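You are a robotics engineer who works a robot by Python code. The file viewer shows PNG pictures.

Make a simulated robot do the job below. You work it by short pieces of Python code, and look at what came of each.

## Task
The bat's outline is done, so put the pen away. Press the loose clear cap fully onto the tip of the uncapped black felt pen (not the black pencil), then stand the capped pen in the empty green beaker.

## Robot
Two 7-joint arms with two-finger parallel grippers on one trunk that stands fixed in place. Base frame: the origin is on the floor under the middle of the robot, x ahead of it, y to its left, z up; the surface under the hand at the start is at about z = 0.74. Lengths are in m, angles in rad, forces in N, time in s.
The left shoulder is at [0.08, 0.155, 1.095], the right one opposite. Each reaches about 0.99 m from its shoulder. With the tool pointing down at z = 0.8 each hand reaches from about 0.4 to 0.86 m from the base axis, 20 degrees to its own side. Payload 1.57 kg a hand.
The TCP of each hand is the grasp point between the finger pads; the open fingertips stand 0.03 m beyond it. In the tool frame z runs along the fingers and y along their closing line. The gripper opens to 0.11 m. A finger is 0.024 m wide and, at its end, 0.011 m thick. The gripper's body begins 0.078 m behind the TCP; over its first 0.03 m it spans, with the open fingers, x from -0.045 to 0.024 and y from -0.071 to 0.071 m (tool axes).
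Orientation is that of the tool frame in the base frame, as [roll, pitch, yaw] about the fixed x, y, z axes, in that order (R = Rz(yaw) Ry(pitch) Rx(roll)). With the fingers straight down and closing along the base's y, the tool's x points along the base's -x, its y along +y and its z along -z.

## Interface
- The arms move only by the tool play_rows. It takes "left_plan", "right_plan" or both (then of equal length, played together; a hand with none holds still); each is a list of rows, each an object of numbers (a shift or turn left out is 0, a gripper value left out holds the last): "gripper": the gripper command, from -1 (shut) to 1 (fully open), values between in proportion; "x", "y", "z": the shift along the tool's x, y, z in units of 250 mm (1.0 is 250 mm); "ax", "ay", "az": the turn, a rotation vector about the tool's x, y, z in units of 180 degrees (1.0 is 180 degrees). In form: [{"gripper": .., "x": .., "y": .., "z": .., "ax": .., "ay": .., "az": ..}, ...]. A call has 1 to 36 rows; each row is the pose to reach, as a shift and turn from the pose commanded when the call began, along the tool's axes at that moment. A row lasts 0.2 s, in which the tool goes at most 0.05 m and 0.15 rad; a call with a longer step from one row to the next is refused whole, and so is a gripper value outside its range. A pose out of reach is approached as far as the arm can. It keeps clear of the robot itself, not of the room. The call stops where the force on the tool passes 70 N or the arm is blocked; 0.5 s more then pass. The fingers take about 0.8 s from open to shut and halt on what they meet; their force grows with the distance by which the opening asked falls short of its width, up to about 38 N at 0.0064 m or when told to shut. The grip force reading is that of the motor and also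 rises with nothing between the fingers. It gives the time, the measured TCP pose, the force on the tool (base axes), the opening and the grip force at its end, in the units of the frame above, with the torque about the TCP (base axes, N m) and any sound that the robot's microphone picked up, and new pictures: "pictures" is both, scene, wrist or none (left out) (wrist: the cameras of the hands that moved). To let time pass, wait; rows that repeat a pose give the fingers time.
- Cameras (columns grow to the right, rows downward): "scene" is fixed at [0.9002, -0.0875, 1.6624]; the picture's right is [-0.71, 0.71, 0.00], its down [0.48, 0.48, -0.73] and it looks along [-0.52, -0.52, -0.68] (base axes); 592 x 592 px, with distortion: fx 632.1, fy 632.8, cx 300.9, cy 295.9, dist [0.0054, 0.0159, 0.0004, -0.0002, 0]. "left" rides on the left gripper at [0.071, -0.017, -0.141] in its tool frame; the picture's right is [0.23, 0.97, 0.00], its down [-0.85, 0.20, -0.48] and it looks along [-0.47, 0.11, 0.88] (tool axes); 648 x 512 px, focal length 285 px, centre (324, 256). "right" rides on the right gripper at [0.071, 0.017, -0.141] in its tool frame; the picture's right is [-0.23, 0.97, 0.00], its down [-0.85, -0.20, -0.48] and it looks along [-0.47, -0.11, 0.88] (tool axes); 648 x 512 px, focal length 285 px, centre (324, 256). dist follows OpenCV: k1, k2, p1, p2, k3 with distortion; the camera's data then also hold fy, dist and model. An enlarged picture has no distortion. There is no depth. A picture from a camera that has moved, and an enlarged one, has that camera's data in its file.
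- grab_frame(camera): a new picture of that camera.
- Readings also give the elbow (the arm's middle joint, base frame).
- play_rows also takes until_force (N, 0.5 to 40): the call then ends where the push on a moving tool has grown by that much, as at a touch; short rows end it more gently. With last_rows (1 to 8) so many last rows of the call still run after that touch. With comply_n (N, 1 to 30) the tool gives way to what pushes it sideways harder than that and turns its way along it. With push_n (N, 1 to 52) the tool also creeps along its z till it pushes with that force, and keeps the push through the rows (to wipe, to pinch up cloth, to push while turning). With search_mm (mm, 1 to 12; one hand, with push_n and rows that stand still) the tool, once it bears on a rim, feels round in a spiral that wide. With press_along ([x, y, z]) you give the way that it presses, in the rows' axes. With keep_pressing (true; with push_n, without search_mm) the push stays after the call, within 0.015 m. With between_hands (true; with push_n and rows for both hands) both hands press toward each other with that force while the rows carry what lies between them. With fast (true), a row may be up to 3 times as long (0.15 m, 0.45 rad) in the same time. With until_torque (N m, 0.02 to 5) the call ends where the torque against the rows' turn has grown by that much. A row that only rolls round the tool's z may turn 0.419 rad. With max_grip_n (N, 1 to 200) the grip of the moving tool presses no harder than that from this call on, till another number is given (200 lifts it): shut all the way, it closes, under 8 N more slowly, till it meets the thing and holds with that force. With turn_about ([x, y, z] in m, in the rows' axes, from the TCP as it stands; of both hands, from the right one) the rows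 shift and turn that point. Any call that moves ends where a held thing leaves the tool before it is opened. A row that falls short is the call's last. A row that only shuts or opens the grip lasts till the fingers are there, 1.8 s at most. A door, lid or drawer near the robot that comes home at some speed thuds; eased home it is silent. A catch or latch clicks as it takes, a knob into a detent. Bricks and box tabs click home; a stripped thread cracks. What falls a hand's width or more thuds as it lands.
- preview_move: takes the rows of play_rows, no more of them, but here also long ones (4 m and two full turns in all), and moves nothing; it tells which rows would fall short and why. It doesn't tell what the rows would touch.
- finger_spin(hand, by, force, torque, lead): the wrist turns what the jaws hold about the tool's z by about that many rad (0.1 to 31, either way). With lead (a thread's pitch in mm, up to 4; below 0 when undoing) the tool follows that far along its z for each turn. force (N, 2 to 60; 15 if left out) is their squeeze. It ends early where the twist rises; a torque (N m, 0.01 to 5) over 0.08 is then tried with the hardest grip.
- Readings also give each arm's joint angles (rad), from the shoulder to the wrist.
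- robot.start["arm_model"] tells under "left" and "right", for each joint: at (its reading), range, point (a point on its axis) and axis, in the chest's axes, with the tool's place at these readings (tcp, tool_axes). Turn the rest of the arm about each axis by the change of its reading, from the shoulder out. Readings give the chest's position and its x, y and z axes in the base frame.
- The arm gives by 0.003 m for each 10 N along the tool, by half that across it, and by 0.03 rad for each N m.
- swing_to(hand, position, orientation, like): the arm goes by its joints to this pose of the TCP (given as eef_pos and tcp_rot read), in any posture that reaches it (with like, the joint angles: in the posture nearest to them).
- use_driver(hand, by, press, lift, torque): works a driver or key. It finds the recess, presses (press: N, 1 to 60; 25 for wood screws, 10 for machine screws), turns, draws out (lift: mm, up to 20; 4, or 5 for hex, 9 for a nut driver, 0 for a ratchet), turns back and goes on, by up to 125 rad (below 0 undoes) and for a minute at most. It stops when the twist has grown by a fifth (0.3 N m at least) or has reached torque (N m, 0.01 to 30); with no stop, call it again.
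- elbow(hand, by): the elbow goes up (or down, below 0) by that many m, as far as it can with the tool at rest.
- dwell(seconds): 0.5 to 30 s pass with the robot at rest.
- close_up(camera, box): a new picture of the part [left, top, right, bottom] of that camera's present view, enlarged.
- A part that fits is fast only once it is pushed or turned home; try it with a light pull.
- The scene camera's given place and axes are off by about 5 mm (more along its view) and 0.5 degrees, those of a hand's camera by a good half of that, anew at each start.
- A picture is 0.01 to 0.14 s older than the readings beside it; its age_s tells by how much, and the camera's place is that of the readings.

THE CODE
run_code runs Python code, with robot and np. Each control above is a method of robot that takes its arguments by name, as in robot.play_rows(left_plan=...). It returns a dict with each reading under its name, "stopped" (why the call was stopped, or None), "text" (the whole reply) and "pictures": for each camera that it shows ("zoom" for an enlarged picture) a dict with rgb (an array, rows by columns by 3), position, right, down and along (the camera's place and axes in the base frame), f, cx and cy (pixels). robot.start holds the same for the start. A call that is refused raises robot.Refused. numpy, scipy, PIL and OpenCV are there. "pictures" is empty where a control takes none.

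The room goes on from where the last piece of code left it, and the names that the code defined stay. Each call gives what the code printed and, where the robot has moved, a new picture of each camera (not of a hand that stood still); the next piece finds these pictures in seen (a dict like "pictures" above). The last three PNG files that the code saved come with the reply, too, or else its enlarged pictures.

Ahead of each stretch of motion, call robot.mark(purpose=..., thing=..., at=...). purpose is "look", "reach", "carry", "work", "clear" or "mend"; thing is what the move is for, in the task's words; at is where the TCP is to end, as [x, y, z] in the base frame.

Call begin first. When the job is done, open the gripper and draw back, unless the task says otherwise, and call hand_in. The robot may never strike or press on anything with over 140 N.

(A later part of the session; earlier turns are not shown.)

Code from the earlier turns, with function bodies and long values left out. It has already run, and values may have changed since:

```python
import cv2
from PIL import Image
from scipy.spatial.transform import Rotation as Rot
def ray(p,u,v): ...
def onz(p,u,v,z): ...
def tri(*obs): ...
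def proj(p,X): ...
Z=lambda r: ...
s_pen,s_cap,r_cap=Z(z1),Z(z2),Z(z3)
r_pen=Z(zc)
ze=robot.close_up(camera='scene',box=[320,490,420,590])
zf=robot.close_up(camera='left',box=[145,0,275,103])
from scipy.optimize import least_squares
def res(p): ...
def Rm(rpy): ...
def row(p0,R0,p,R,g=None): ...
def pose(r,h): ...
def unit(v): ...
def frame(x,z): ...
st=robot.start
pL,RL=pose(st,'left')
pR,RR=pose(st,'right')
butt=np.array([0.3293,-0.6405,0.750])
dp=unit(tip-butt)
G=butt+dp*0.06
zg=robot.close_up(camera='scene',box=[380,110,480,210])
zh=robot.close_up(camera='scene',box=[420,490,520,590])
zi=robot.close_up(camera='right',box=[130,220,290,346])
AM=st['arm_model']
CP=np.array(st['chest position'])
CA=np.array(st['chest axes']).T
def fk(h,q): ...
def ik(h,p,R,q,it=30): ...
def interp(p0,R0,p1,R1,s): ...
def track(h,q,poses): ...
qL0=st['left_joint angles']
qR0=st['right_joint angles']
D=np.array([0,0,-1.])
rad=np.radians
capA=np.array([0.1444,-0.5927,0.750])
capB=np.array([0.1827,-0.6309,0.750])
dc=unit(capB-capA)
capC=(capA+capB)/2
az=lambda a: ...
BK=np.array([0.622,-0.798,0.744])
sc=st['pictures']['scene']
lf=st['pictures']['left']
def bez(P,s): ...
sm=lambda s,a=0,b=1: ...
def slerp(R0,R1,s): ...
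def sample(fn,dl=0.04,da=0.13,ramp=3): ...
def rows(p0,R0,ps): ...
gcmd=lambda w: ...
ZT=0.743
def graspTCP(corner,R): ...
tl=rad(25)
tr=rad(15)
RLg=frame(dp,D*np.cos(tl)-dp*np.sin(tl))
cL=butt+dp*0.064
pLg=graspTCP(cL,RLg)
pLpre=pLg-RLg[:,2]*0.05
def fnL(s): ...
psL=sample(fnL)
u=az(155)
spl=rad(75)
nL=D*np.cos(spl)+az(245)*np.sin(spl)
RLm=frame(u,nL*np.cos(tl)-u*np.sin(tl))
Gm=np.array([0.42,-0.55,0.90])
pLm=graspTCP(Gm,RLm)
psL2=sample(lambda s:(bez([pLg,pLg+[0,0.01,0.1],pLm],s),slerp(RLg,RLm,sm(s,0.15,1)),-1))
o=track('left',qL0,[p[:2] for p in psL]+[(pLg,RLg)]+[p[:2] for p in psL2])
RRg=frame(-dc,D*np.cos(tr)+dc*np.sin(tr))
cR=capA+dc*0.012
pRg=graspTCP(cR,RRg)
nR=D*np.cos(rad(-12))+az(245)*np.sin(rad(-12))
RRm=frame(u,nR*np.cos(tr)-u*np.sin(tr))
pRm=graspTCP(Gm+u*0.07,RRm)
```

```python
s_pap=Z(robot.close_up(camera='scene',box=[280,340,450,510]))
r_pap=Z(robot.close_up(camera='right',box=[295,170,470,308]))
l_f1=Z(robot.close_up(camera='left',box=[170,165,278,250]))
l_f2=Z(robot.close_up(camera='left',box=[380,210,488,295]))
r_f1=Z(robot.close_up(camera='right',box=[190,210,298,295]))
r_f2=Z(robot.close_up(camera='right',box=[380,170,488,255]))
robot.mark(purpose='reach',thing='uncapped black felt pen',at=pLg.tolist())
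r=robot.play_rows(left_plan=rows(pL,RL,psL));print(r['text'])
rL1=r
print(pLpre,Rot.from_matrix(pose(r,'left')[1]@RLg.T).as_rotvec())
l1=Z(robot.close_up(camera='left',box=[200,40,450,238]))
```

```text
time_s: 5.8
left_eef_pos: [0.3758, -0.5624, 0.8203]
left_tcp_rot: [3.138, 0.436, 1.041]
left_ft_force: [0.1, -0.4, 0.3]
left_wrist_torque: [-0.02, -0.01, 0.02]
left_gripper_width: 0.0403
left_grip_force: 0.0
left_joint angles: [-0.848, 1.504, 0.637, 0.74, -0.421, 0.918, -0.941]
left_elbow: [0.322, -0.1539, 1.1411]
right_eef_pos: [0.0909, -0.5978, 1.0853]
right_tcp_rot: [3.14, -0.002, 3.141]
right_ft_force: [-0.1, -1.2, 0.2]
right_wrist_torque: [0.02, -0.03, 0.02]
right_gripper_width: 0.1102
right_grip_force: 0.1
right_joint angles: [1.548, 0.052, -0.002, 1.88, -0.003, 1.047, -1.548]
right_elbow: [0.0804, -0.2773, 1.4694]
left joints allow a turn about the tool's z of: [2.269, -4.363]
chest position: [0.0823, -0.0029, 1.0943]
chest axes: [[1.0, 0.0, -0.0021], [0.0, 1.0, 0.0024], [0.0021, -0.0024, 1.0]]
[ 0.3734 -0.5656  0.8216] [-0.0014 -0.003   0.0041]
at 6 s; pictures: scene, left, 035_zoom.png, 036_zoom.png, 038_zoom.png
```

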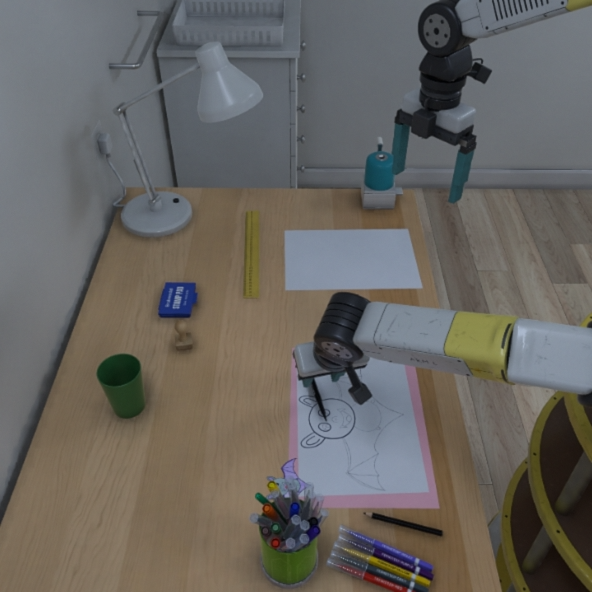

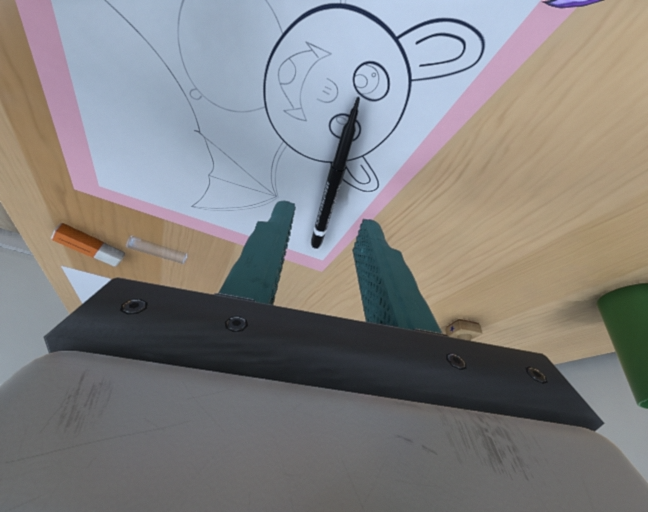

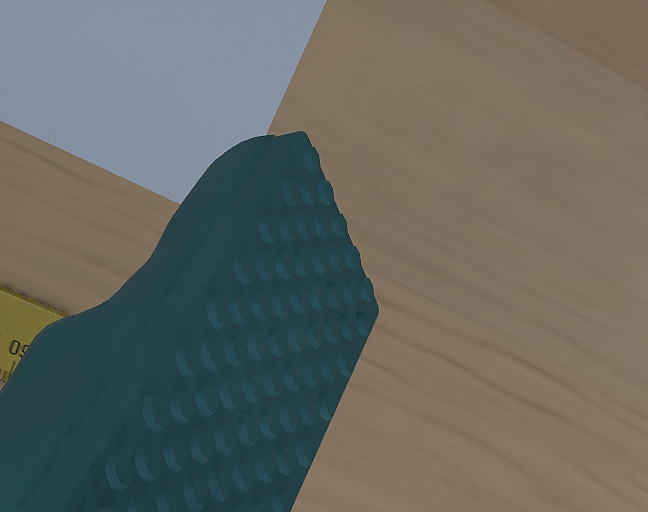

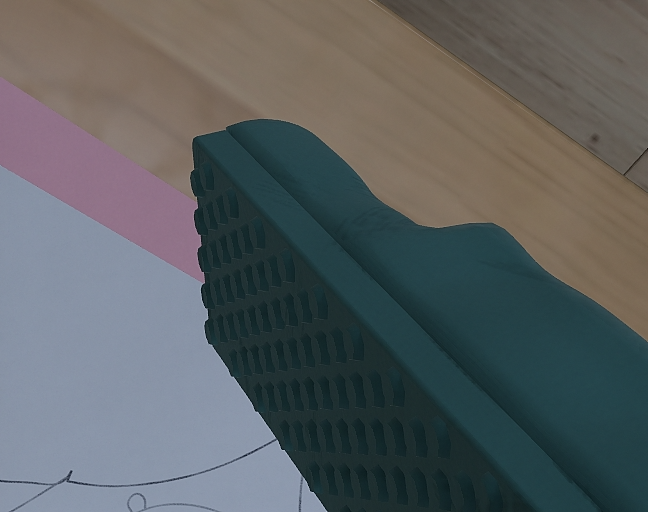

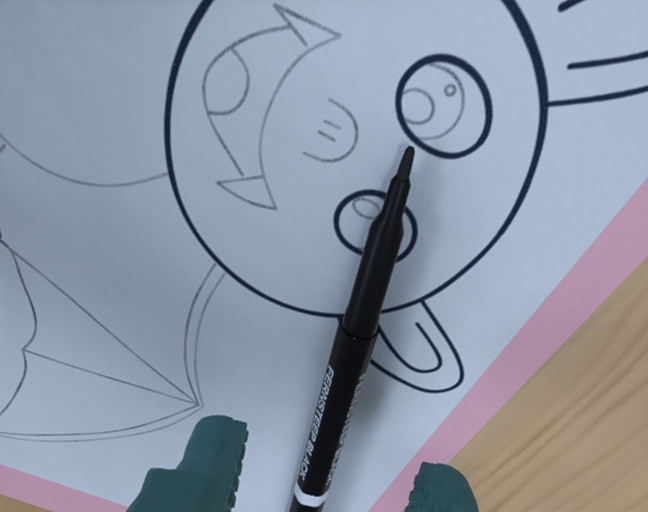

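```python
print('tip',tri((l1,411,149),(s_pen,305,481)))
print('sh',tri((l1,361,323),(s_pen,261,355)),tri((l1,361,323),(r_pen,359,272)))
print('wing',tri((l1,199,405),(s_pen,347,232)),tri((l1,199,405),(r_pen,273,136)))
print('tooth',tri((l1,276,208),(s_pen,367,411)),tri((l1,276,208),(r_pen,445,218)))
print('tooth2',tri((l1,341,35),(s_pen,382,518)),tri((l1,341,35),(r_pen,540,261)))
l2=Z(robot.close_up(camera='left',box=[265,185,395,288]))
Image.fromarray(l_f1['rgb']).save('a.png');Image.fromarray(l_f2['rgb']).save('b.png');Image.fromarray(l2['rgb']).save('c.png')
P,R=pose(rL1,'left')
print([ (x,y,proj(l2,P+R@[x,y,0.03]).round()) for x in(-.012,.012) for y in(-.02015,.02015)])
print([ (x,proj(l_f1,pL+RL@[x,-.055,0.03]).round(),proj(l_f2,pL+RL@[x,.055,0.03]).round()) for x in(-.012,.012)])
print([ (x,proj(r_f1,pR+RR@[x,-.055,0.03]).round(),proj(r_f2,pR+RR@[x,.055,0.03]).round()) for x in(-.012,.012)])
print(R.T@(l2['position']-P),RL.T@(l_f1['position']-pL),RR.T@(r_f1['position']-pR))
```

```text
tip (array([ 0.4058, -0.5166,  0.76  ]), [0.00036016618393888336, 0.000360166183938937])
sh (array([ 0.3838, -0.555 ,  0.7615]), [0.0020223825776450734, 0.0020223825776452954]) (array([ 0.3793, -0.5598,  0.7458]), [0.0031565745697852395, 0.0031565745697852863])
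wing (array([ 0.3247, -0.5756,  0.7515]), [0.0015839395585546243, 0.0015839395585547566]) (array([ 0.3202, -0.5792,  0.742 ]), [0.0024728777886262763, 0.0024728777886263023])
tooth (array([ 0.3739, -0.5211,  0.7591]), [0.00046772762710801735, 0.0004677276271080924]) (array([ 0.3669, -0.5271,  0.7398]), [0.002268478035605067, 0.002268478035604813])
tooth2 (array([ 0.3972, -0.4941,  0.7559]), [5.313215790999214e-05, 5.313215790998766e-05]) (array([ 0.3933, -0.4968,  0.7383]), [0.0022737054266966632, 0.0022737054266965986])
[(-0.012, -0.02015, array([119., 253.])), (-0.012, 0.02015, array([412., 314.])), (0.012, -0.02015, array([151.,  82.])), (0.012, 0.02015, array([461., 152.]))]
[(-0.012, array([391., 370.]), array([ 94., 302.])), (0.012, array([411., 157.]), array([170., 115.]))]
[(-0.012, array([368., 309.]), array([192., 349.])), (0.012, array([292., 121.]), array([173., 136.]))]
[ 0.0695 -0.0147 -0.1421] [ 0.0712 -0.0155 -0.1417] [ 0.0719  0.016  -0.1409]
at 6 s; pictures: a.png, b.png, c.png
```

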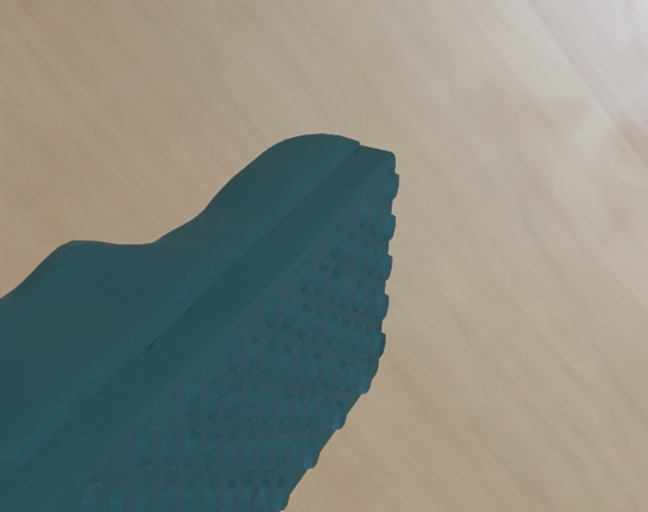

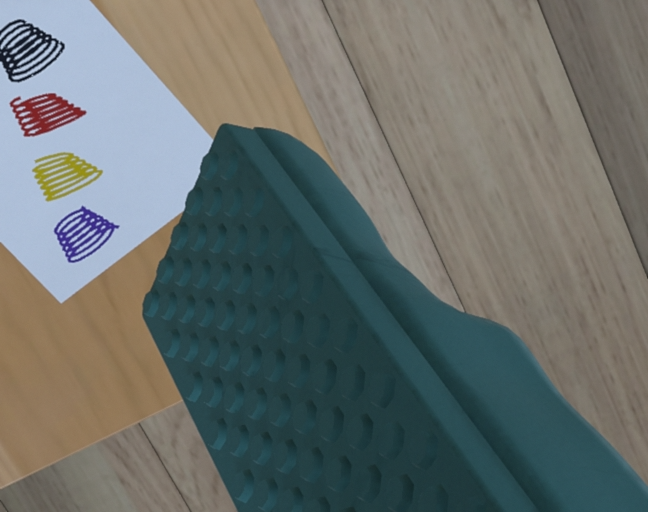

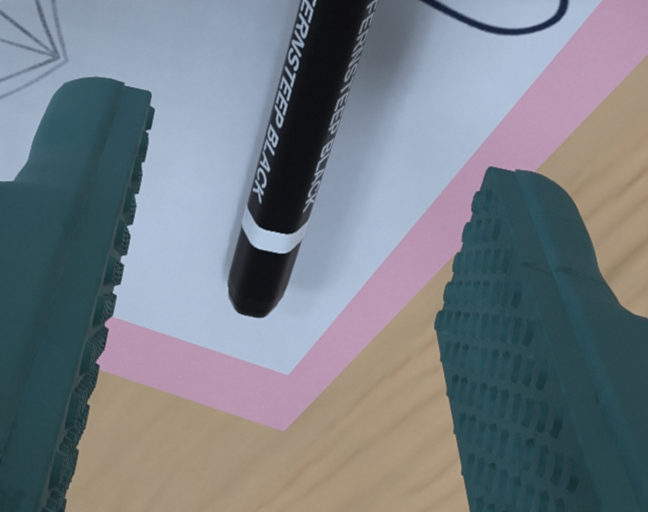

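```python
g=robot.grab_frame(camera='left');print({k:v for k,v in g.items() if k!='pictures'})
for p in (g['pictures']['left'],seen['left'],l1,l2):
    print(p['position'],R.T@(p['position']-P),R.T@p['right'],R.T@p['along'])
print(RL.T@lf['right'],RL.T@lf['along'])
g2=robot.grab_frame(camera='right')['pictures']['right'];P2,R2=pose(rL1,'right');print(R2.T@(g2['position']-P2),R2.T@g2['right'],R2.T@g2['along'])
l_sc=Z(robot.close_up(camera='left',box=[100,160,570,512]))
r_sc=Z(robot.close_up(camera='right',box=[90,160,560,512]))
l3=Z(robot.close_up(camera='left',box=[40,130,240,288]))
lfull=g['pictures']['left']
```

```text
{'stopped': None, 'text': 'taken', 'taken': ''}
[ 0.4248 -0.4486  0.9197] [ 0.0695 -0.0147 -0.1421] [0.2256 0.9742 0.0023] [-0.4644  0.1054  0.8792]
[ 0.4248 -0.4486  0.9197] [ 0.0695 -0.0147 -0.1421] [0.2256 0.9742 0.0023] [-0.4644  0.1054  0.8792]
[ 0.4248 -0.4486  0.9197] [ 0.0695 -0.0147 -0.1421] [0.2256 0.9742 0.0023] [-0.4644  0.1054  0.8792]
[ 0.4248 -0.4486  0.9197] [ 0.0695 -0.0147 -0.1421] [0.2256 0.9742 0.0023] [-0.4644  0.1054  0.8792]
[ 0.228   0.9737 -0.001 ] [-0.4667  0.1101  0.8776]
[ 0.0717  0.0158 -0.141 ] [-0.2258  0.9741 -0.0005] [-0.4669 -0.1077  0.8777]
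at 6 s; pictures: 043_zoom.png, 044_zoom.png, 045_zoom.png
```

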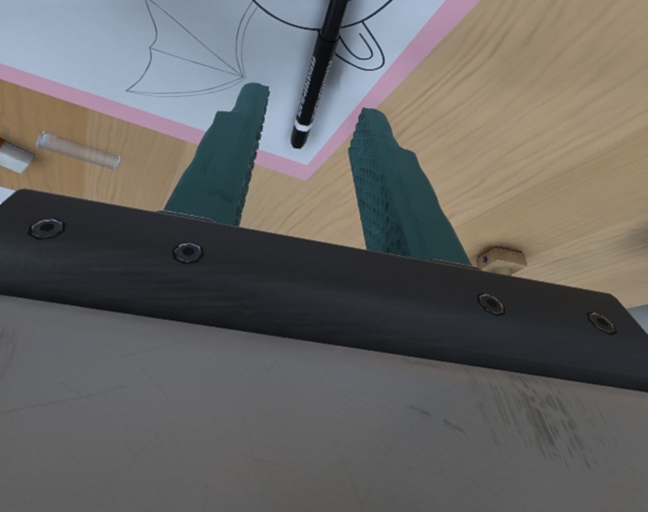

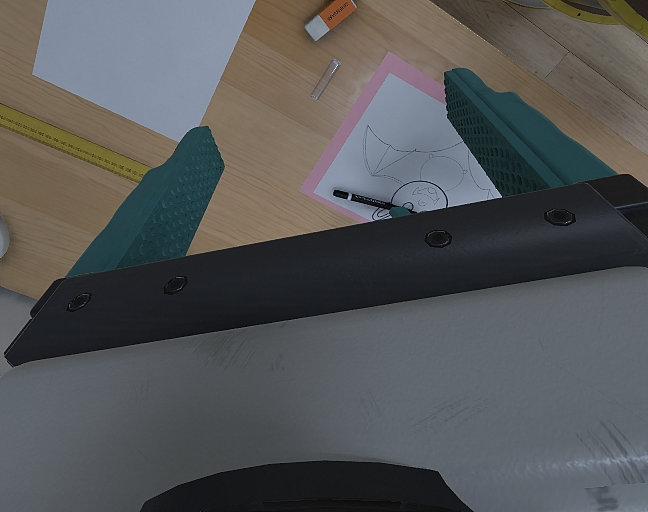

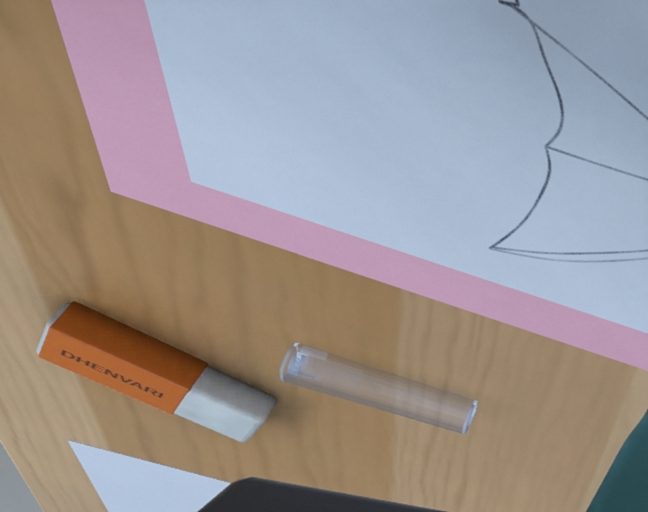

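```python
def camR(p): return Rot.from_matrix(np.column_stack([p['right'],p['down'],p['along']])).as_matrix()
# stations: name -> (hand, tcp pos, tcp rot)
STN={'L0':('left',pL,RL),'R0':('right',pR,RR),'L1':('left',)+pose(rL1,'left')}
NOM={'left':(np.array([0.071,-0.0166,-0.141]),Rot.from_matrix(np.array([[0.227,0.974,0],[-0.855,0.1993,-0.4785],[-0.466,0.1086,0.878]]).T).as_matrix()),
     'right':(np.array([0.071,0.0166,-0.141]),Rot.from_matrix(np.array([[-0.227,0.974,0],[-0.855,-0.1993,-0.4785],[-0.466,-0.1086,0.878]]).T).as_matrix())}
TP={'pinkA':[('S',s_cap,424,390),('R0',r_cap,552,224),('L1',l3,111,191)],
'whiteA':[('S',s_cap,366,426),('R0',r_cap,556,317),('L1',l3,191,181)],
'whiteB':[('S',s_pen,126,91),('R0',r_pen,17,209),('L1',l2,289,375)],
'pinkB':[('S',s_pen,101,46),('L1',l2,285,431),('R0',r_sc,301,191)],
'wing':[('S',s_pen,347,232),('R0',r_pen,273,136),('L1',l1,199,405)],
'wtip':[('S',s_pen,532,111),('L1',l3,490,248),('R0',r_sc,367,124)],
'wnotch':[('S',s_pen,514,214),('R0',r_pen,349,5),('L1',l3,546,147)],
'tooth':[('S',s_pen,367,411),('R0',r_pen,445,218),('L1',l1,276,208)],
'tooth2':[('S',s_pen,382,518),('R0',r_pen,540,261),('L1',l1,341,35)],
'sheet':[('S',s_cap,488,47),('L1',l3,68,441),('R0',st['pictures']['right'],297,92)]}
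FP={'pencil':[('S',Z(ze),258,139),('L0',Z(zf),85,25)]}
# finger corners: (camera station, pic,u,v, hand station, sx, sy, opening)
FC=[('L0',l_f1,394,152,'L0',1,-1,.1101),('L0',l_f2,223,124,'L0',1,1,.1101),('L0',l_f2,143,317,'L0',-1,1,.1101),
('L1',l2,152,92,'L1',1,-1,.0403),('L1',l2,489,167,'L1',1,1,.0403),('L1',l2,436,329,'L1',-1,1,.0403),
('R0',r_f1,303,131,'R0',1,-1,.1102),('R0',r_f1,379,312,'R0',-1,-1,.1102),('R0',r_f2,195,138,'R0',1,1,.1102),('R0',r_f2,212,347,'R0',-1,1,.1102),
('S',Z(zg),95,387,'R0',-1,-1,.1102),('S',Z(zg),143,356,'R0',1,-1,.1102),('S',Z(zh),236,513,'L0',-1,-1,.1101)]
SCW=[('L1',l_sc,[(46,228),(187,252),(490,304),(601,322)]),('R0',r_sc,[(78,302),(175,284),(438,239),(560,217)])]
rv=lambda v:cv2.Rodrigues(np.array(v,float))[0]
def bundle(extra=None):
    sn=list(STN);tn=list(TP);fn=list(FP)
    x0=np.r_[np.zeros(18),0.744,0.0117,0.0007,0.015,-0.087,0.026,0.047,np.zeros(6*len(sn)),
      np.ravel([onz(*TP[k][0][1:],0.744)[:2] for k in tn]),np.ravel([tri(*[o[1:] for o in FP[k]])[0] for k in fn])]
    def unpack(x):
        C={};T={};M={}
        Rs=camR(sc);C['S']=(sc['position']+Rs@x[0:3],Rs@rv(x[3:6]))
        for h,i in(('left',6),('right',12)): M[h]=(NOM[h][0]+NOM[h][1]@x[i:i+3],NOM[h][1]@rv(x[i+3:i+6]))
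        for j,k in enumerate(sn):
            h,P,R=STN[k];i=25+6*j;P=P+x[i:i+3];R=R@rv(x[i+3:i+6]);T[k]=(P,R);C[k]=(P+R@M[h][0],R@M[h][1])
        i=25+6*len(sn);X={k:np.r_[x[i+2*j:i+2*j+2],x[18]] for j,k in enumerate(tn)}
        i+=2*len(tn);X.update({k:x[i+3*j:i+3*j+3] for j,k in enumerate(fn)})
        return C,T,M,X
    def res(x):
        C,T,M,X=unpack(x);out=[]
        def e(c,p,u,v,Y):
            d=C[c][1].T@(Y-C[c][0]);out.extend([(p['cx']+p['f']*d[0]/d[2]-u)/1.5,(p['cy']+p['f']*d[1]/d[2]-v)/1.5])
        for k,os in {**TP,**FP}.items():
            for o in os:e(*o,X[k])
        for c,p,u,v,hs,sx,sy,W in FC:e(c,p,u,v,T[hs][0]+T[hs][1]@[sx*x[19],sy*(W/2+x[20]),0.03])
        for c,p,uv in SCW:
            for q,y in zip(uv,(-x[24],-x[23],x[23],x[24])):e(c,p,*q,T[c][0]+T[c][1]@[x[21],y,x[22]])
        n=len(out)
        out+=list(x[:18]/([.005,.005,.01,.009,.009,.009]+[.003,.003,.007,.005,.005,.005]*2))
        out+=list(x[25:25+6*len(sn)]/([.001,.001,.001,.002,.002,.002]*len(sn)))+[(x[21]-.015)/.005]
        res.n=n
        return np.array(out)
    f=least_squares(res,x0,x_scale=0.001);sd=np.sqrt(np.diag(np.linalg.inv(f.jac.T@f.jac)))
    print('rms px',1.5*np.sqrt(np.mean(f.fun[:res.n]**2)),'max',1.5*np.abs(f.fun[:res.n]).max(),np.abs(f.fun[:res.n]).argmax()//2)
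    print('cams',f.x[:18].reshape(3,6),'geom',f.x[18:25],'sd z',sd[18],'stations',f.x[25:25+6*len(sn)].reshape(-1,6),sep='\n')
    return unpack(f.x)
CC,TT,MM,XX=bundle()
def cal(p,c):
    P,R=CC[c] if isinstance(c,str) else c
    q=dict(p);q.update(position=P,right=R[:,0],down=R[:,1],along=R[:,2]);return q
print('tip',tri((cal(l1,'L1'),411,149),(cal(s_pen,'S'),305,481)))
print('sh',tri((cal(l1,'L1'),361,325),(cal(s_pen,'S'),261,355),(cal(r_pen,'R0'),359,272)))
print('butt',tri((cal(l2,'L1'),254,300),(cal(s_pen,'S'),185,138),(cal(r_pen,'R0'),107,210)))
print('capA',tri((cal(l3,'L1'),290,363),(cal(s_cap,'S'),283,273),(cal(r_cap,'R0'),327,270)))
print('capB',tri((cal(l3,'L1'),470,417),(cal(s_cap,'S'),122,273),(cal(r_cap,'R0'),229,424)))
```

```text
rms px 0.5979366359841825 max 2.6910905737296957 37
cams
[[-0.0023 -0.0036  0.0062 -0.0057 -0.0016 -0.0098]
 [-0.0004 -0.0015  0.009  -0.0033 -0.0019  0.0003]
 [-0.0007 -0.0016 -0.0008 -0.0051 -0.0091  0.0021]]
geom
[ 0.7407  0.0117  0.0007  0.0233 -0.0863  0.0252  0.046 ]
sd z
0.00117772427147013
stations
[[ 0.0001  0.0007 -0.0002 -0.0011 -0.0005  0.    ]
 [ 0.0004 -0.0002 -0.0005  0.0005 -0.0007 -0.0001]
 [-0.0005 -0.0003  0.0007  0.001  -0.0002  0.0006]]
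tip (array([ 0.4001, -0.5247,  0.7451]), [0.0001098233106396506, 0.00010982331063970913])
sh (array([ 0.3774, -0.5642,  0.7465]), [0.00046680200652056295, 0.0008576705538756288, 0.0007010785674332749])
butt (array([ 0.3323, -0.6425,  0.7461]), [0.00015079620140950658, 0.00015396583808268956, 2.4656425413564844e-05])
capA (array([ 0.1458, -0.5971,  0.7464]), [0.00024482954519499555, 0.00030008866747833465, 5.550840123034372e-05])
capB (array([ 0.1842, -0.6355,  0.7455]), [0.00012920088047806128, 0.00015510409626578366, 3.587041680551212e-05])
at 6 s; pictures: none, as the robot has not moved
```

```python
ZT=0.7407
butt=np.array([0.3323,-0.6425,0.746]);tip=np.array([0.4001,-0.5247,0.746]);dp=unit(tip-butt)
RLg=frame(dp,D*np.cos(tl)-dp*np.sin(tl))
cL=butt+dp*0.064;cL[2]=ZT+0.001
pLg=graspTCP(cL,RLg)
P,R=TT['L1'];tgt=pLg-D*0.006
ps=sample(lambda s:(bez([P,tgt-RLg[:,2]*0.02,tgt],s),slerp(R,RLg,sm(s,0,.6)),gcmd(0.04+(0.028-0.04)*sm(s,0,.7))),dl=0.015,ramp=2)
r=robot.play_rows(left_plan=rows(P,R,ps));print(r['text']);rL2=r;print(tgt,len(ps))
l4=Z(robot.close_up(camera='left',box=[265,150,395,253]))
l5=Z(robot.close_up(camera='left',box=[150,0,450,237]))
```

```text
time_s: 7.2
left_eef_pos: [0.365, -0.586, 0.7808]
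left_tcp_rot: [-3.139, 0.434, 1.05]
left_ft_force: [-0.5, 0.1, 0.1]
left_wrist_torque: [0.0, -0.02, 0.01]
left_gripper_width: 0.028
left_grip_force: 0.1
left_joint angles: [-0.941, 1.656, 0.644, 0.483, -0.407, 0.988, -0.983]
left_elbow: [0.287, -0.1783, 1.0819]
right_eef_pos: [0.0909, -0.5978, 1.0852]
right_tcp_rot: [3.14, -0.002, 3.141]
right_ft_force: [0.0, 1.0, 0.1]
right_wrist_torque: [0.0, -0.04, 0.0]
right_gripper_width: 0.1102
right_grip_force: 0.0
right_joint angles: [1.548, 0.052, -0.002, 1.881, -0.003, 1.047, -1.548]
right_elbow: [0.0831, -0.2721, 1.471]
left joints allow a turn about the tool's z of: [2.094, -4.189]
chest position: [0.0822, -0.0031, 1.0943]
chest axes: [[1.0, 0.0, -0.002], [0.0, 1.0, 0.0026], [0.002, -0.0026, 1.0]]
[ 0.3651 -0.5855  0.78  ] 6
at 7 s; pictures: scene, left, 047_zoom.png, 048_zoom.png
```

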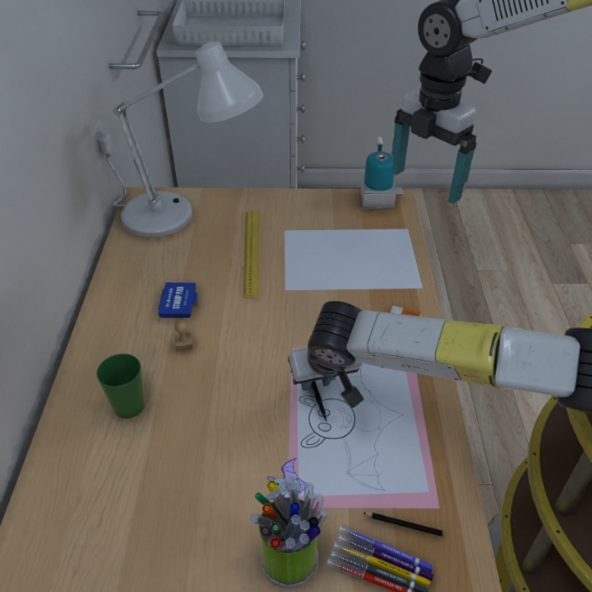

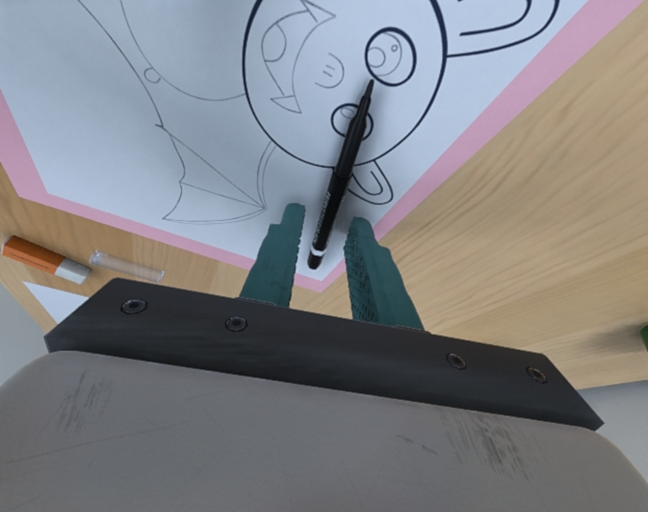

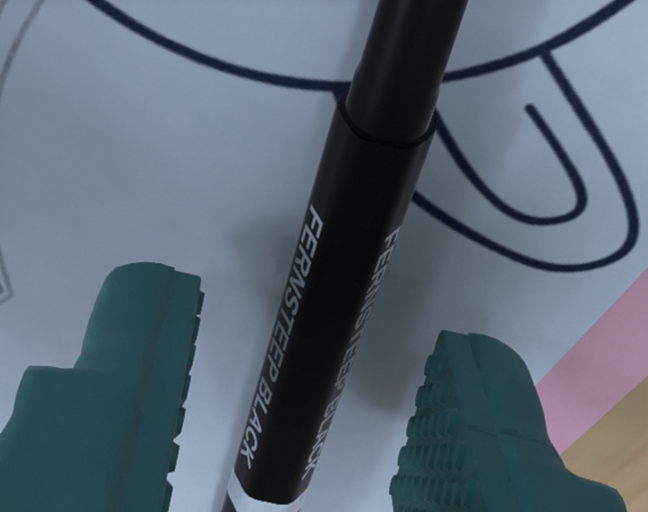

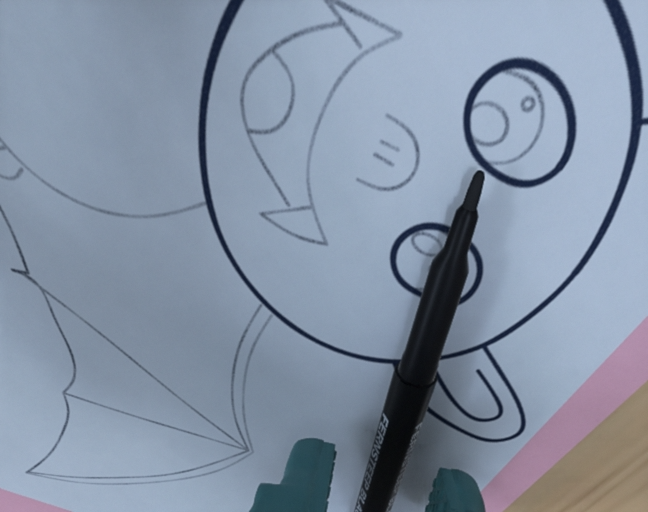

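```python
STN['L2']=('left',)+pose(rL2,'left');lfull2=seen['left']
for k,uv in dict(wing=(248,451),wtip=(27,472),wnotch=(64,393),tooth=(326,244),tooth2=(401,34)).items():TP[k].append(('L2',l5)+uv)
TP['whiteA'].append(('L2',lfull2,47,193));TP['pinkB'].append(('L2',lfull2,320,292))
FC+=[('L2',l4,201,277,'L2',1,-1,.028),('L2',l4,442,330,'L2',1,1,.028)]
CC,TT,MM,XX=bundle()
P,R=TT['L2'];print('corner',P+R@[.012,0,.03],XX['wing'])
print('tip',tri((cal(l1,'L1'),411,149),(cal(s_pen,'S'),305,481),(cal(l5,'L2'),480,172)))
for X in (tip,butt):print(R.T@(X-P))
```

```text
rms px 0.6049109231682993 max 2.849204489013289 44
cams
[[-0.0025 -0.0038  0.0057 -0.0059 -0.0017 -0.0098]
 [-0.0004 -0.0015  0.0085 -0.0035 -0.0017  0.0003]
 [-0.0007 -0.0016 -0.0013 -0.0053 -0.0092  0.0021]]
geom
[ 0.7407  0.0117  0.0008  0.0233 -0.0865  0.0253  0.0461]
sd z
0.0009638198410385294
stations
[[ 0.0002  0.0008 -0.0003 -0.0012 -0.0006 -0.    ]
 [ 0.0005 -0.0004 -0.0005  0.0006 -0.0007 -0.0001]
 [-0.0003 -0.0007  0.0005  0.0009 -0.0001  0.0006]
 [-0.0004  0.0004  0.0002  0.0002 -0.0001  0.    ]]
corner [ 0.3637 -0.587   0.7488] [ 0.3198 -0.5831  0.7407]
tip (array([ 0.4006, -0.5246,  0.7454]), [0.00018183093868665901, 3.1908920121104424e-05, 0.0001530252678244482])
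[0.0786 0.0005 0.0022]
[-0.0447  0.0005  0.0593]
at 7 s; pictures: none, as the robot has not moved
```

```python
d=D*0.0071+R[:,1]*0.0005
r=robot.play_rows(left_plan=[row(P,R,P+d*s,R) for s in(.45,.75,.92,1)],until_force=4)
print(r['stopped'],r['left_eef_pos'],r['left_ft_force'])
if r['stopped'] is None and r['left_ft_force'][2]<2.5:
    r=robot.play_rows(left_plan=[{'gripper':-1}]);print(r['text']);rL3=r
    l6=Z(robot.close_up(camera='left',box=[265,170,395,273]))
    l7=Z(robot.close_up(camera='left',box=[150,0,450,237]))
```

```text
None [0.3641, -0.5862, 0.774] [-0.4, -0.3, 0.2]
time_s: 9.4
left_eef_pos: [0.365, -0.5858, 0.7737]
left_tcp_rot: [-3.136, 0.432, 1.051]
left_ft_force: [-0.2, 0.2, 0.5]
left_mean force: [-0.17, -0.11, 0.19]
left_wrist_torque: [-0.02, -0.01, -0.02]
left_gripper_width: 0.0097
left_grip_force: 38.4
left_joint angles: [-0.944, 1.672, 0.644, 0.471, -0.407, 0.986, -0.988]
left_elbow: [0.2887, -0.1796, 1.0782]
right_eef_pos: [0.0909, -0.5978, 1.0853]
right_tcp_rot: [3.14, -0.002, 3.141]
right_ft_force: [0.6, 0.8, 1.4]
right_mean force: [-0.09, 0.11, -0.07]
right_wrist_torque: [0.01, -0.03, -0.01]
right_gripper_width: 0.1102
right_grip_force: 0.1
right_joint angles: [1.548, 0.052, -0.002, 1.881, -0.003, 1.047, -1.548]
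right_elbow: [0.0831, -0.2721, 1.471]
left joints allow a turn about the tool's z of: [2.094, -4.189]
chest position: [0.0822, -0.003, 1.0943]
chest axes: [[1.0, 0.0, -0.002], [0.0, 1.0, 0.0026], [0.002, -0.0026, 1.0]]
at 9 s; pictures: scene, left, 052_zoom.png, 053_zoom.png
```

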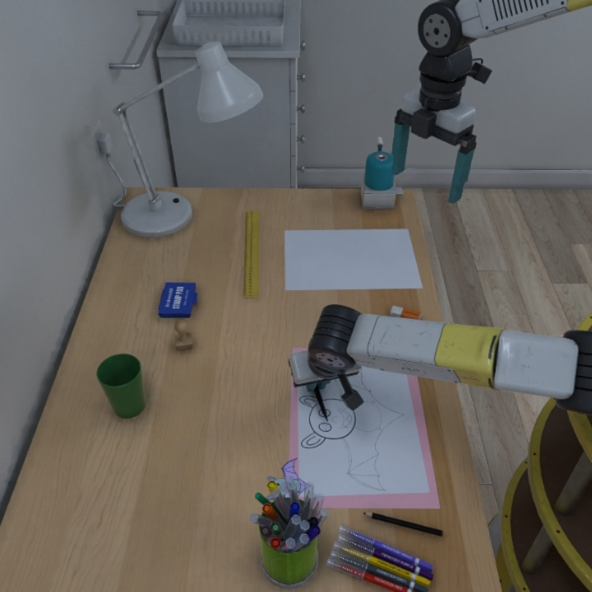

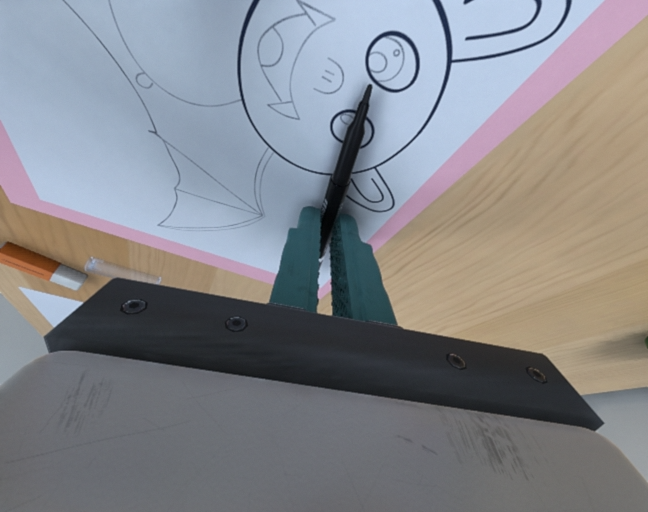

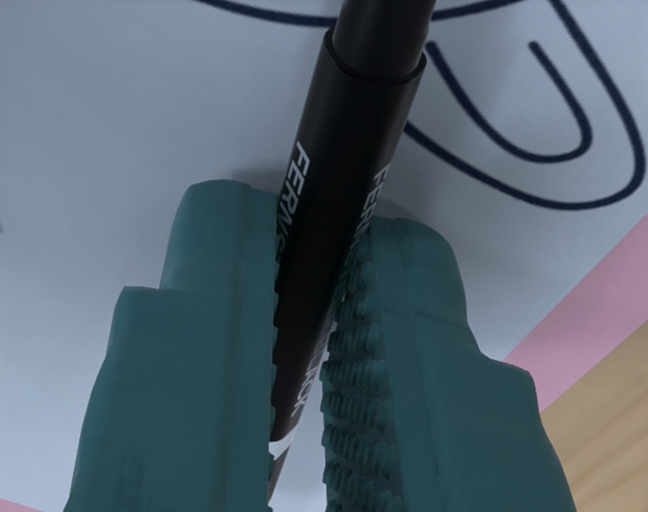

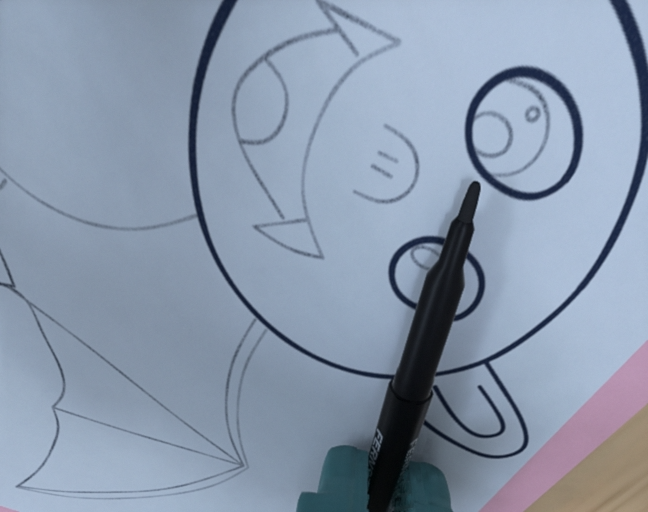

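```python
STN['L3']=('left',)+pose(rL3,'left')
for k,uv in dict(wing=(243,466),wtip=(17,487),wnotch=(54,407),tooth=(322,258),tooth2=(400,42)).items():TP[k].append(('L3',l7)+uv)
CC,TT,MM,XX=bundle()
P,R=TT['L3'];print('corner',P+R@[.012,0,.03])
tipL=R.T@(tip-P);buttL=R.T@(butt-P);print(tipL,buttL)
u=az(155);spl=rad(75)
nL=D*np.cos(spl)+az(245)*np.sin(spl)
RLm=frame(u,nL*np.cos(tl)-u*np.sin(tl));Gm=np.array([0.41,-0.56,0.89]);pLm=graspTCP(Gm,RLm)
ps=sample(lambda s:(bez([P,P+[0,0.005,0.1],pLm],s),slerp(R,RLm,sm(s,0.15,1))),dl=0.025)
pv=robot.preview_move(left_plan=rows(P,R,ps))['text'];print(pv,len(ps))
if pv.startswith('every'):
    robot.mark(purpose='carry',thing='uncapped black felt pen',at=pLm.tolist())
    r=robot.play_rows(left_plan=rows(P,R,ps));print(r['text']);rL4=r;print(pLm)
    l8=Z(robot.close_up(camera='left',box=[150,0,450,237]))
    c=proj(cal(sc,'S'),Gm);s2=Z(robot.close_up(camera='scene',box=[int(c[0]-60),int(c[1]-60),int(c[0]+60),int(c[1]+60)]))
```

```text
rms px 0.5914798256218694 max 2.84605129258199 49
cams
[[-0.0025 -0.004   0.0054 -0.0061 -0.0018 -0.0097]
 [-0.0004 -0.0015  0.0085 -0.0035 -0.0016  0.0003]
 [-0.0007 -0.0016 -0.0012 -0.0053 -0.0092  0.0021]]
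geom
[ 0.7406  0.0117  0.0008  0.0233 -0.0865  0.0253  0.0461]
sd z
0.0008628496738734602
stations
[[ 0.0003  0.0009 -0.0003 -0.0012 -0.0006 -0.    ]
 [ 0.0006 -0.0004 -0.0005  0.0006 -0.0007 -0.0001]
 [-0.0001 -0.0007  0.0004  0.0009 -0.0001  0.0006]
 [-0.0002  0.0005  0.0002  0.0002 -0.0001  0.0001]
 [-0.0006 -0.0002  0.0001  0.0001  0.     -0.0002]]
corner [ 0.3635 -0.5874  0.7416]
[ 0.0761  0.0005 -0.0044] [-0.0474  0.0004  0.0525]
every row is in reach 20
time_s: 14.4
left_eef_pos: [0.4203, -0.5303, 0.8992]
left_tcp_rot: [-1.809, 0.114, 3.127]
left_ft_force: [0.3, 0.0, 0.9]
left_wrist_torque: [0.02, -0.02, 0.0]
left_gripper_width: 0.0097
left_grip_force: 37.6
left_joint angles: [-0.148, 1.766, 1.236, 1.583, 0.115, -0.236, -0.361]
left_elbow: [0.4522, 0.0505, 1.0236]
right_eef_pos: [0.0909, -0.5978, 1.0852]
right_tcp_rot: [3.14, -0.002, 3.141]
right_ft_force: [-0.3, 0.1, -0.4]
right_wrist_torque: [-0.01, 0.01, 0.03]
right_gripper_width: 0.1102
right_grip_force: 0.0
right_joint angles: [1.55, 0.056, -0.002, 1.878, -0.003, 1.047, -1.55]
right_elbow: [0.0798, -0.2783, 1.4677]
left joints allow a turn about the tool's z of: [5.061, -4.363]
chest position: [0.0823, -0.0006, 1.0962]
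chest axes: [[1.0, 0.0, -0.0024], [0.0, 1.0, 0.0019], [0.0024, -0.0019, 1.0]]
[ 0.4215 -0.531   0.8983]
at 14 s; pictures: scene, left, 057_zoom.png, 058_zoom.png
```

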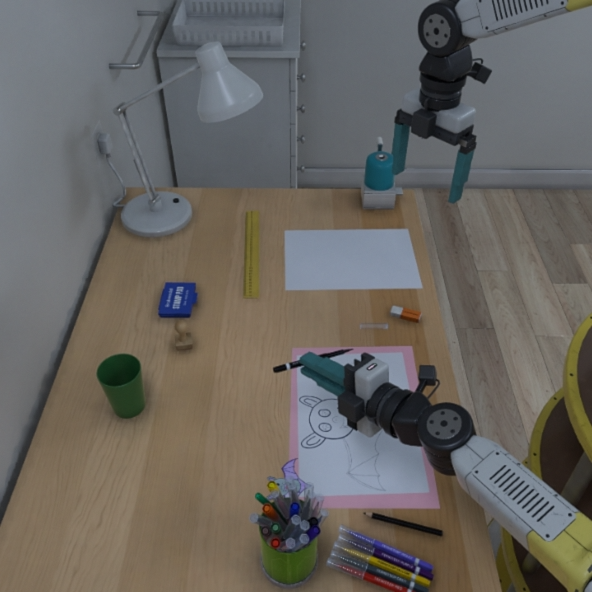

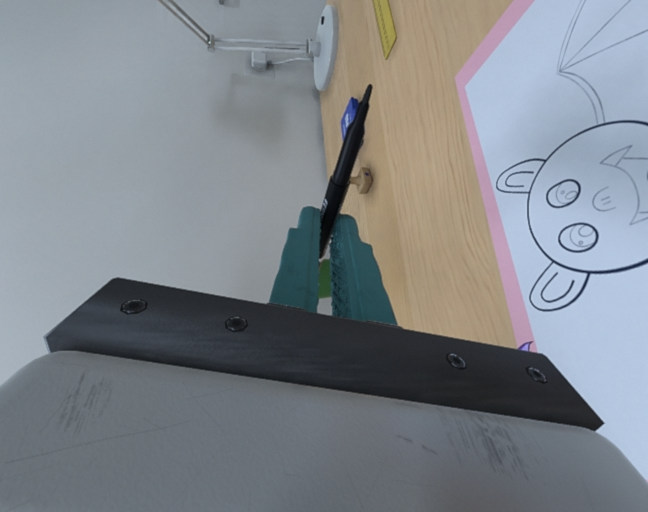

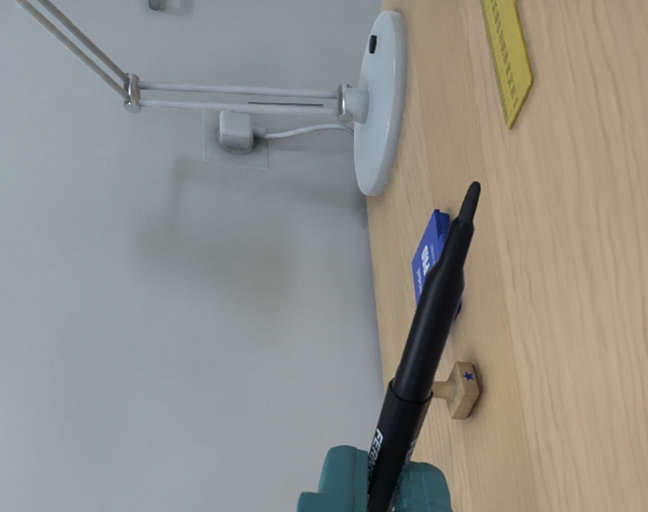

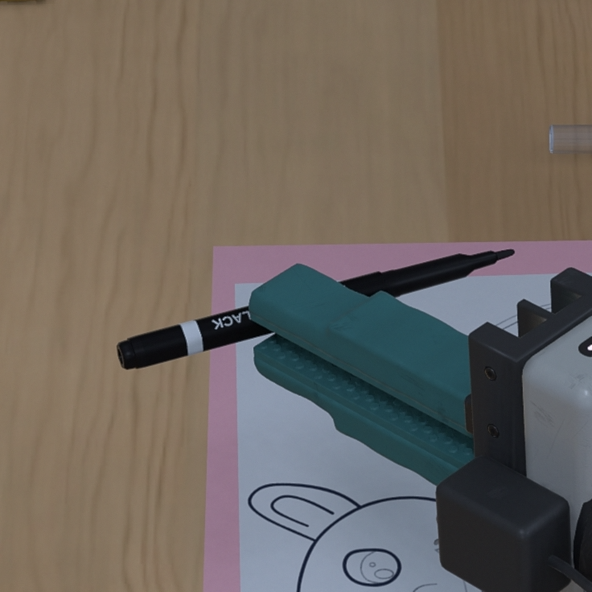

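```python
lfull4=seen['left']
l9=Z(robot.close_up(camera='left',box=[440,50,648,214]))
capA=np.array([0.1458,-0.5971,0.746]);capB=np.array([0.1842,-0.6355,0.746]);dc=unit(capB-capA)
RRg=frame(-dc,D*np.cos(tr)+dc*np.sin(tr));cR=capA+dc*0.011;cR[2]=ZT+0.0007;pRg=graspTCP(cR,RRg)
P,R=TT['R0'];tgt=pRg-D*0.018
ps=sample(lambda s:(bez([P,tgt-RRg[:,2]*0.12,tgt],s),slerp(R,RRg,sm(s,0,.85)),gcmd(0.11+(0.03-0.11)*sm(s,0,.7))),dl=0.035)
pv=robot.preview_move(right_plan=rows(P,R,ps))['text'];print(pv,len(ps))
if pv.startswith('every'):
    robot.mark(purpose='reach',thing='loose clear cap',at=pRg.tolist())
    r=robot.play_rows(right_plan=rows(P,R,ps));print(r['text']);rR1=r;print(tgt)
    r1=Z(robot.close_up(camera='right',box=[260,170,390,273]))
    r2=Z(robot.close_up(camera='right',box=[380,80,600,254]))
```

```text
every row is in reach 13
time_s: 18.0
left_eef_pos: [0.42, -0.5302, 0.8993]
left_tcp_rot: [-1.809, 0.114, 3.127]
left_ft_force: [-0.5, 0.0, 0.3]
left_wrist_torque: [-0.02, -0.03, -0.02]
left_gripper_width: 0.0097
left_grip_force: 38.3
left_joint angles: [-0.147, 1.766, 1.236, 1.583, 0.115, -0.236, -0.361]
left_elbow: [0.454, 0.0509, 1.0216]
right_eef_pos: [0.1546, -0.6066, 0.7937]
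right_tcp_rot: [-3.141, 0.26, 2.361]
right_ft_force: [0.4, -0.3, 0.3]
right_wrist_torque: [0.01, -0.02, -0.01]
right_gripper_width: 0.0302
right_grip_force: 0.1
right_joint angles: [1.731, 0.59, 0.272, 2.183, 0.595, 0.037, -1.354]
right_elbow: [0.0478, -0.449, 1.3577]
right joints allow a turn about the tool's z of: [5.061, -3.665]
chest position: [0.0822, -0.0008, 1.0962]
chest axes: [[1.0, 0.0, -0.0023], [0.0, 1.0, 0.0021], [0.0023, -0.0021, 1.0]]
[ 0.1563 -0.6076  0.7915]
at 18 s; pictures: scene, right, 060_zoom.png, 063_zoom.png, 064_zoom.png
```

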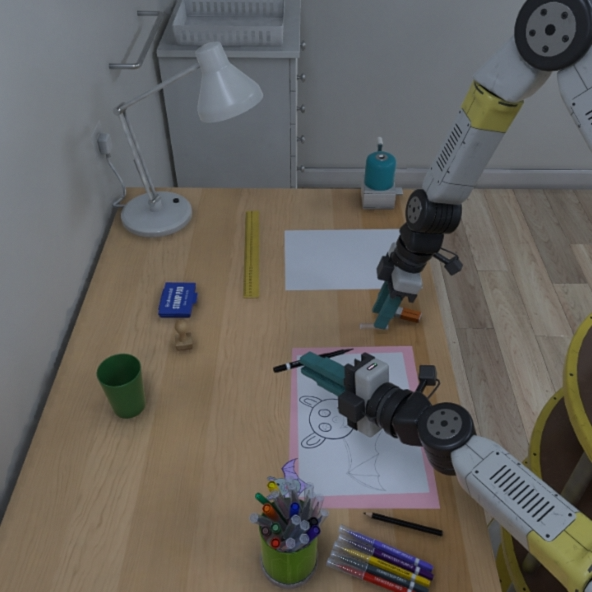

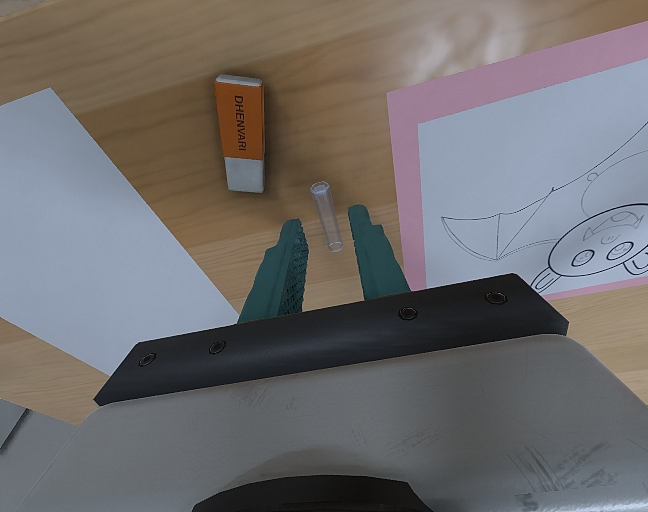

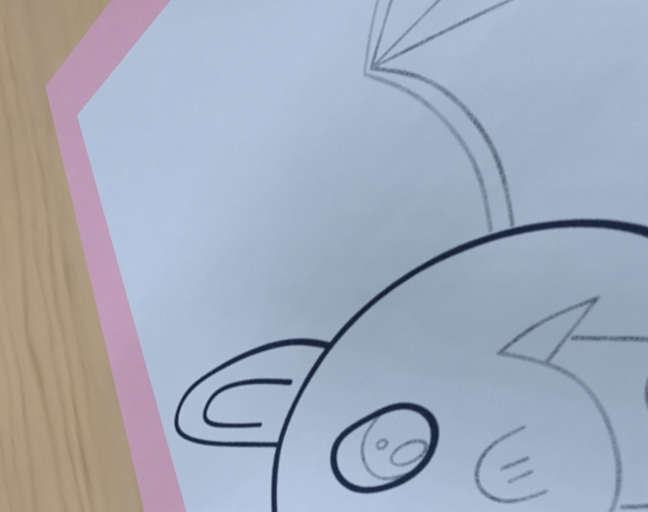

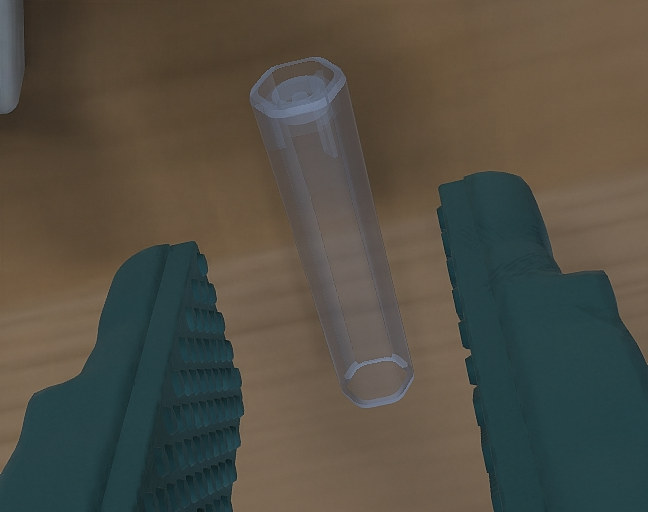

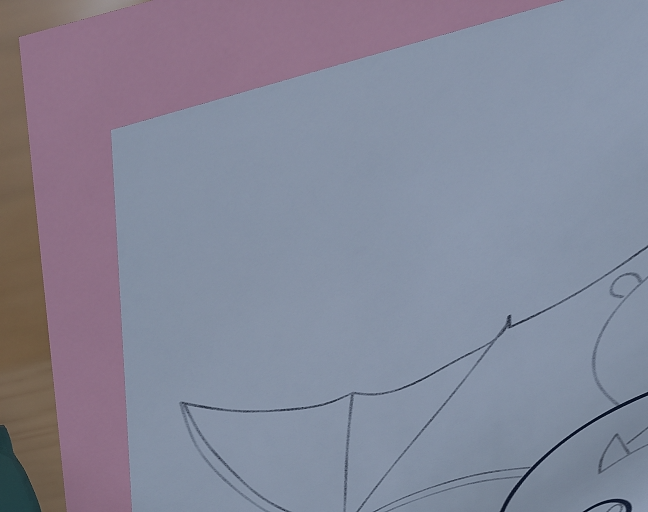

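```python
STN['L4']=('left',)+pose(rR1,'left');STN['R1']=('right',)+pose(rR1,'right');rfull1=seen['right']
for k,uv in dict(wing=(371,68),whiteB=(77,117),pinkB=(46,89),tooth=(499,353)).items():TP[k].append(('L4',l9)+uv)
for k,uv in dict(pinkA=(19,38),whiteA=(111,129),wtip=(182,403),wnotch=(352,393),tooth=(599,472)).items():TP[k].append(('R1',r2)+uv)
TP['sheet'].append(('R1',rfull1,50,87));TP['wing'].append(('R1',rfull1,497,260))
FC+=[('R1',r1,196,241,'R1',1,-1,.0302),('R1',r1,439,185,'R1',1,1,.0302)]
CC,TT,MM,XX=bundle()
A=tri((cal(l3,'L1'),290,363),(cal(s_cap,'S'),283,273),(cal(r_cap,'R0'),327,270),(cal(r1,'R1'),298,84));print(A)
B=tri((cal(l3,'L1'),470,417),(cal(s_cap,'S'),122,273),(cal(r_cap,'R0'),229,424),(cal(r1,'R1'),377,381));print(B)
print(onz(cal(r1,'R1'),298,84,.7462),onz(cal(r1,'R1'),377,381,.7458))
P,R=TT['R1'];print('corner',P+R@[.012,0,.03],R.T@(A[0]-P),R.T@(B[0]-P))
q=cal(r1,'R1');print('dia',96*(A[0]-q['position'])@q['along']/q['f'],74*(B[0]-q['position'])@q['along']/q['f'])
P4,R4=TT['L4'];print('pen tip',P4+R4@tipL,tri((cal(l8,'L4'),476,183),(cal(s2,'S'),514,251)),proj(cal(s2,'S'),P4+R4@buttL))
```

```text
rms px 0.59575406710646 max 2.9158986368680075 60
cams
[[-0.0023 -0.004   0.0056 -0.0062 -0.0018 -0.01  ]
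 [-0.0005 -0.0013  0.0085 -0.0023 -0.0011  0.0006]
 [-0.0005 -0.0014 -0.0013 -0.0045 -0.0099  0.0021]]
geom
[ 0.7404  0.0117  0.0008  0.0231 -0.0865  0.0253  0.0462]
sd z
0.0006547155612993675
stations
[[ 0.0001  0.001  -0.0003 -0.0015 -0.0008  0.    ]
 [ 0.0005 -0.0003 -0.0005  0.0004 -0.0008 -0.0007]
 [-0.0003 -0.0006  0.0004  0.001  -0.0001  0.0002]
 [-0.0004  0.0006  0.0001  0.0001 -0.0001  0.    ]
 [-0.0008 -0.0002  0.      0.      0.0001 -0.0002]
 [ 0.0008  0.0003 -0.0003 -0.      0.0004  0.0007]
 [ 0.0001 -0.0007  0.0005  0.0002  0.      0.0012]]
(array([ 0.1458, -0.5974,  0.746 ]), [0.00020674002163173613, 0.0003382007851765671, 5.427315990066382e-05, 0.0001524113653681118])
(array([ 0.1842, -0.6359,  0.7451]), [0.0002692505973446781, 6.768287684620337e-05, 0.00015211651943532726, 0.00042403256415415175])
[ 0.1459 -0.5975  0.7462] [ 0.184  -0.636   0.7458]
corner [ 0.1519 -0.6045  0.7621] [0.0252 0.0007 0.0432] [-0.0271  0.0005  0.058 ]
dia 0.012582765076629155 0.011655110736145039
pen tip [ 0.3452 -0.5243  0.8908] (array([ 0.3447, -0.5241,  0.8911]), [0.0005277692353832537, 0.0005277692353829955]) [123.0865 354.5227]
at 18 s; pictures: none, as the robot has not moved
```

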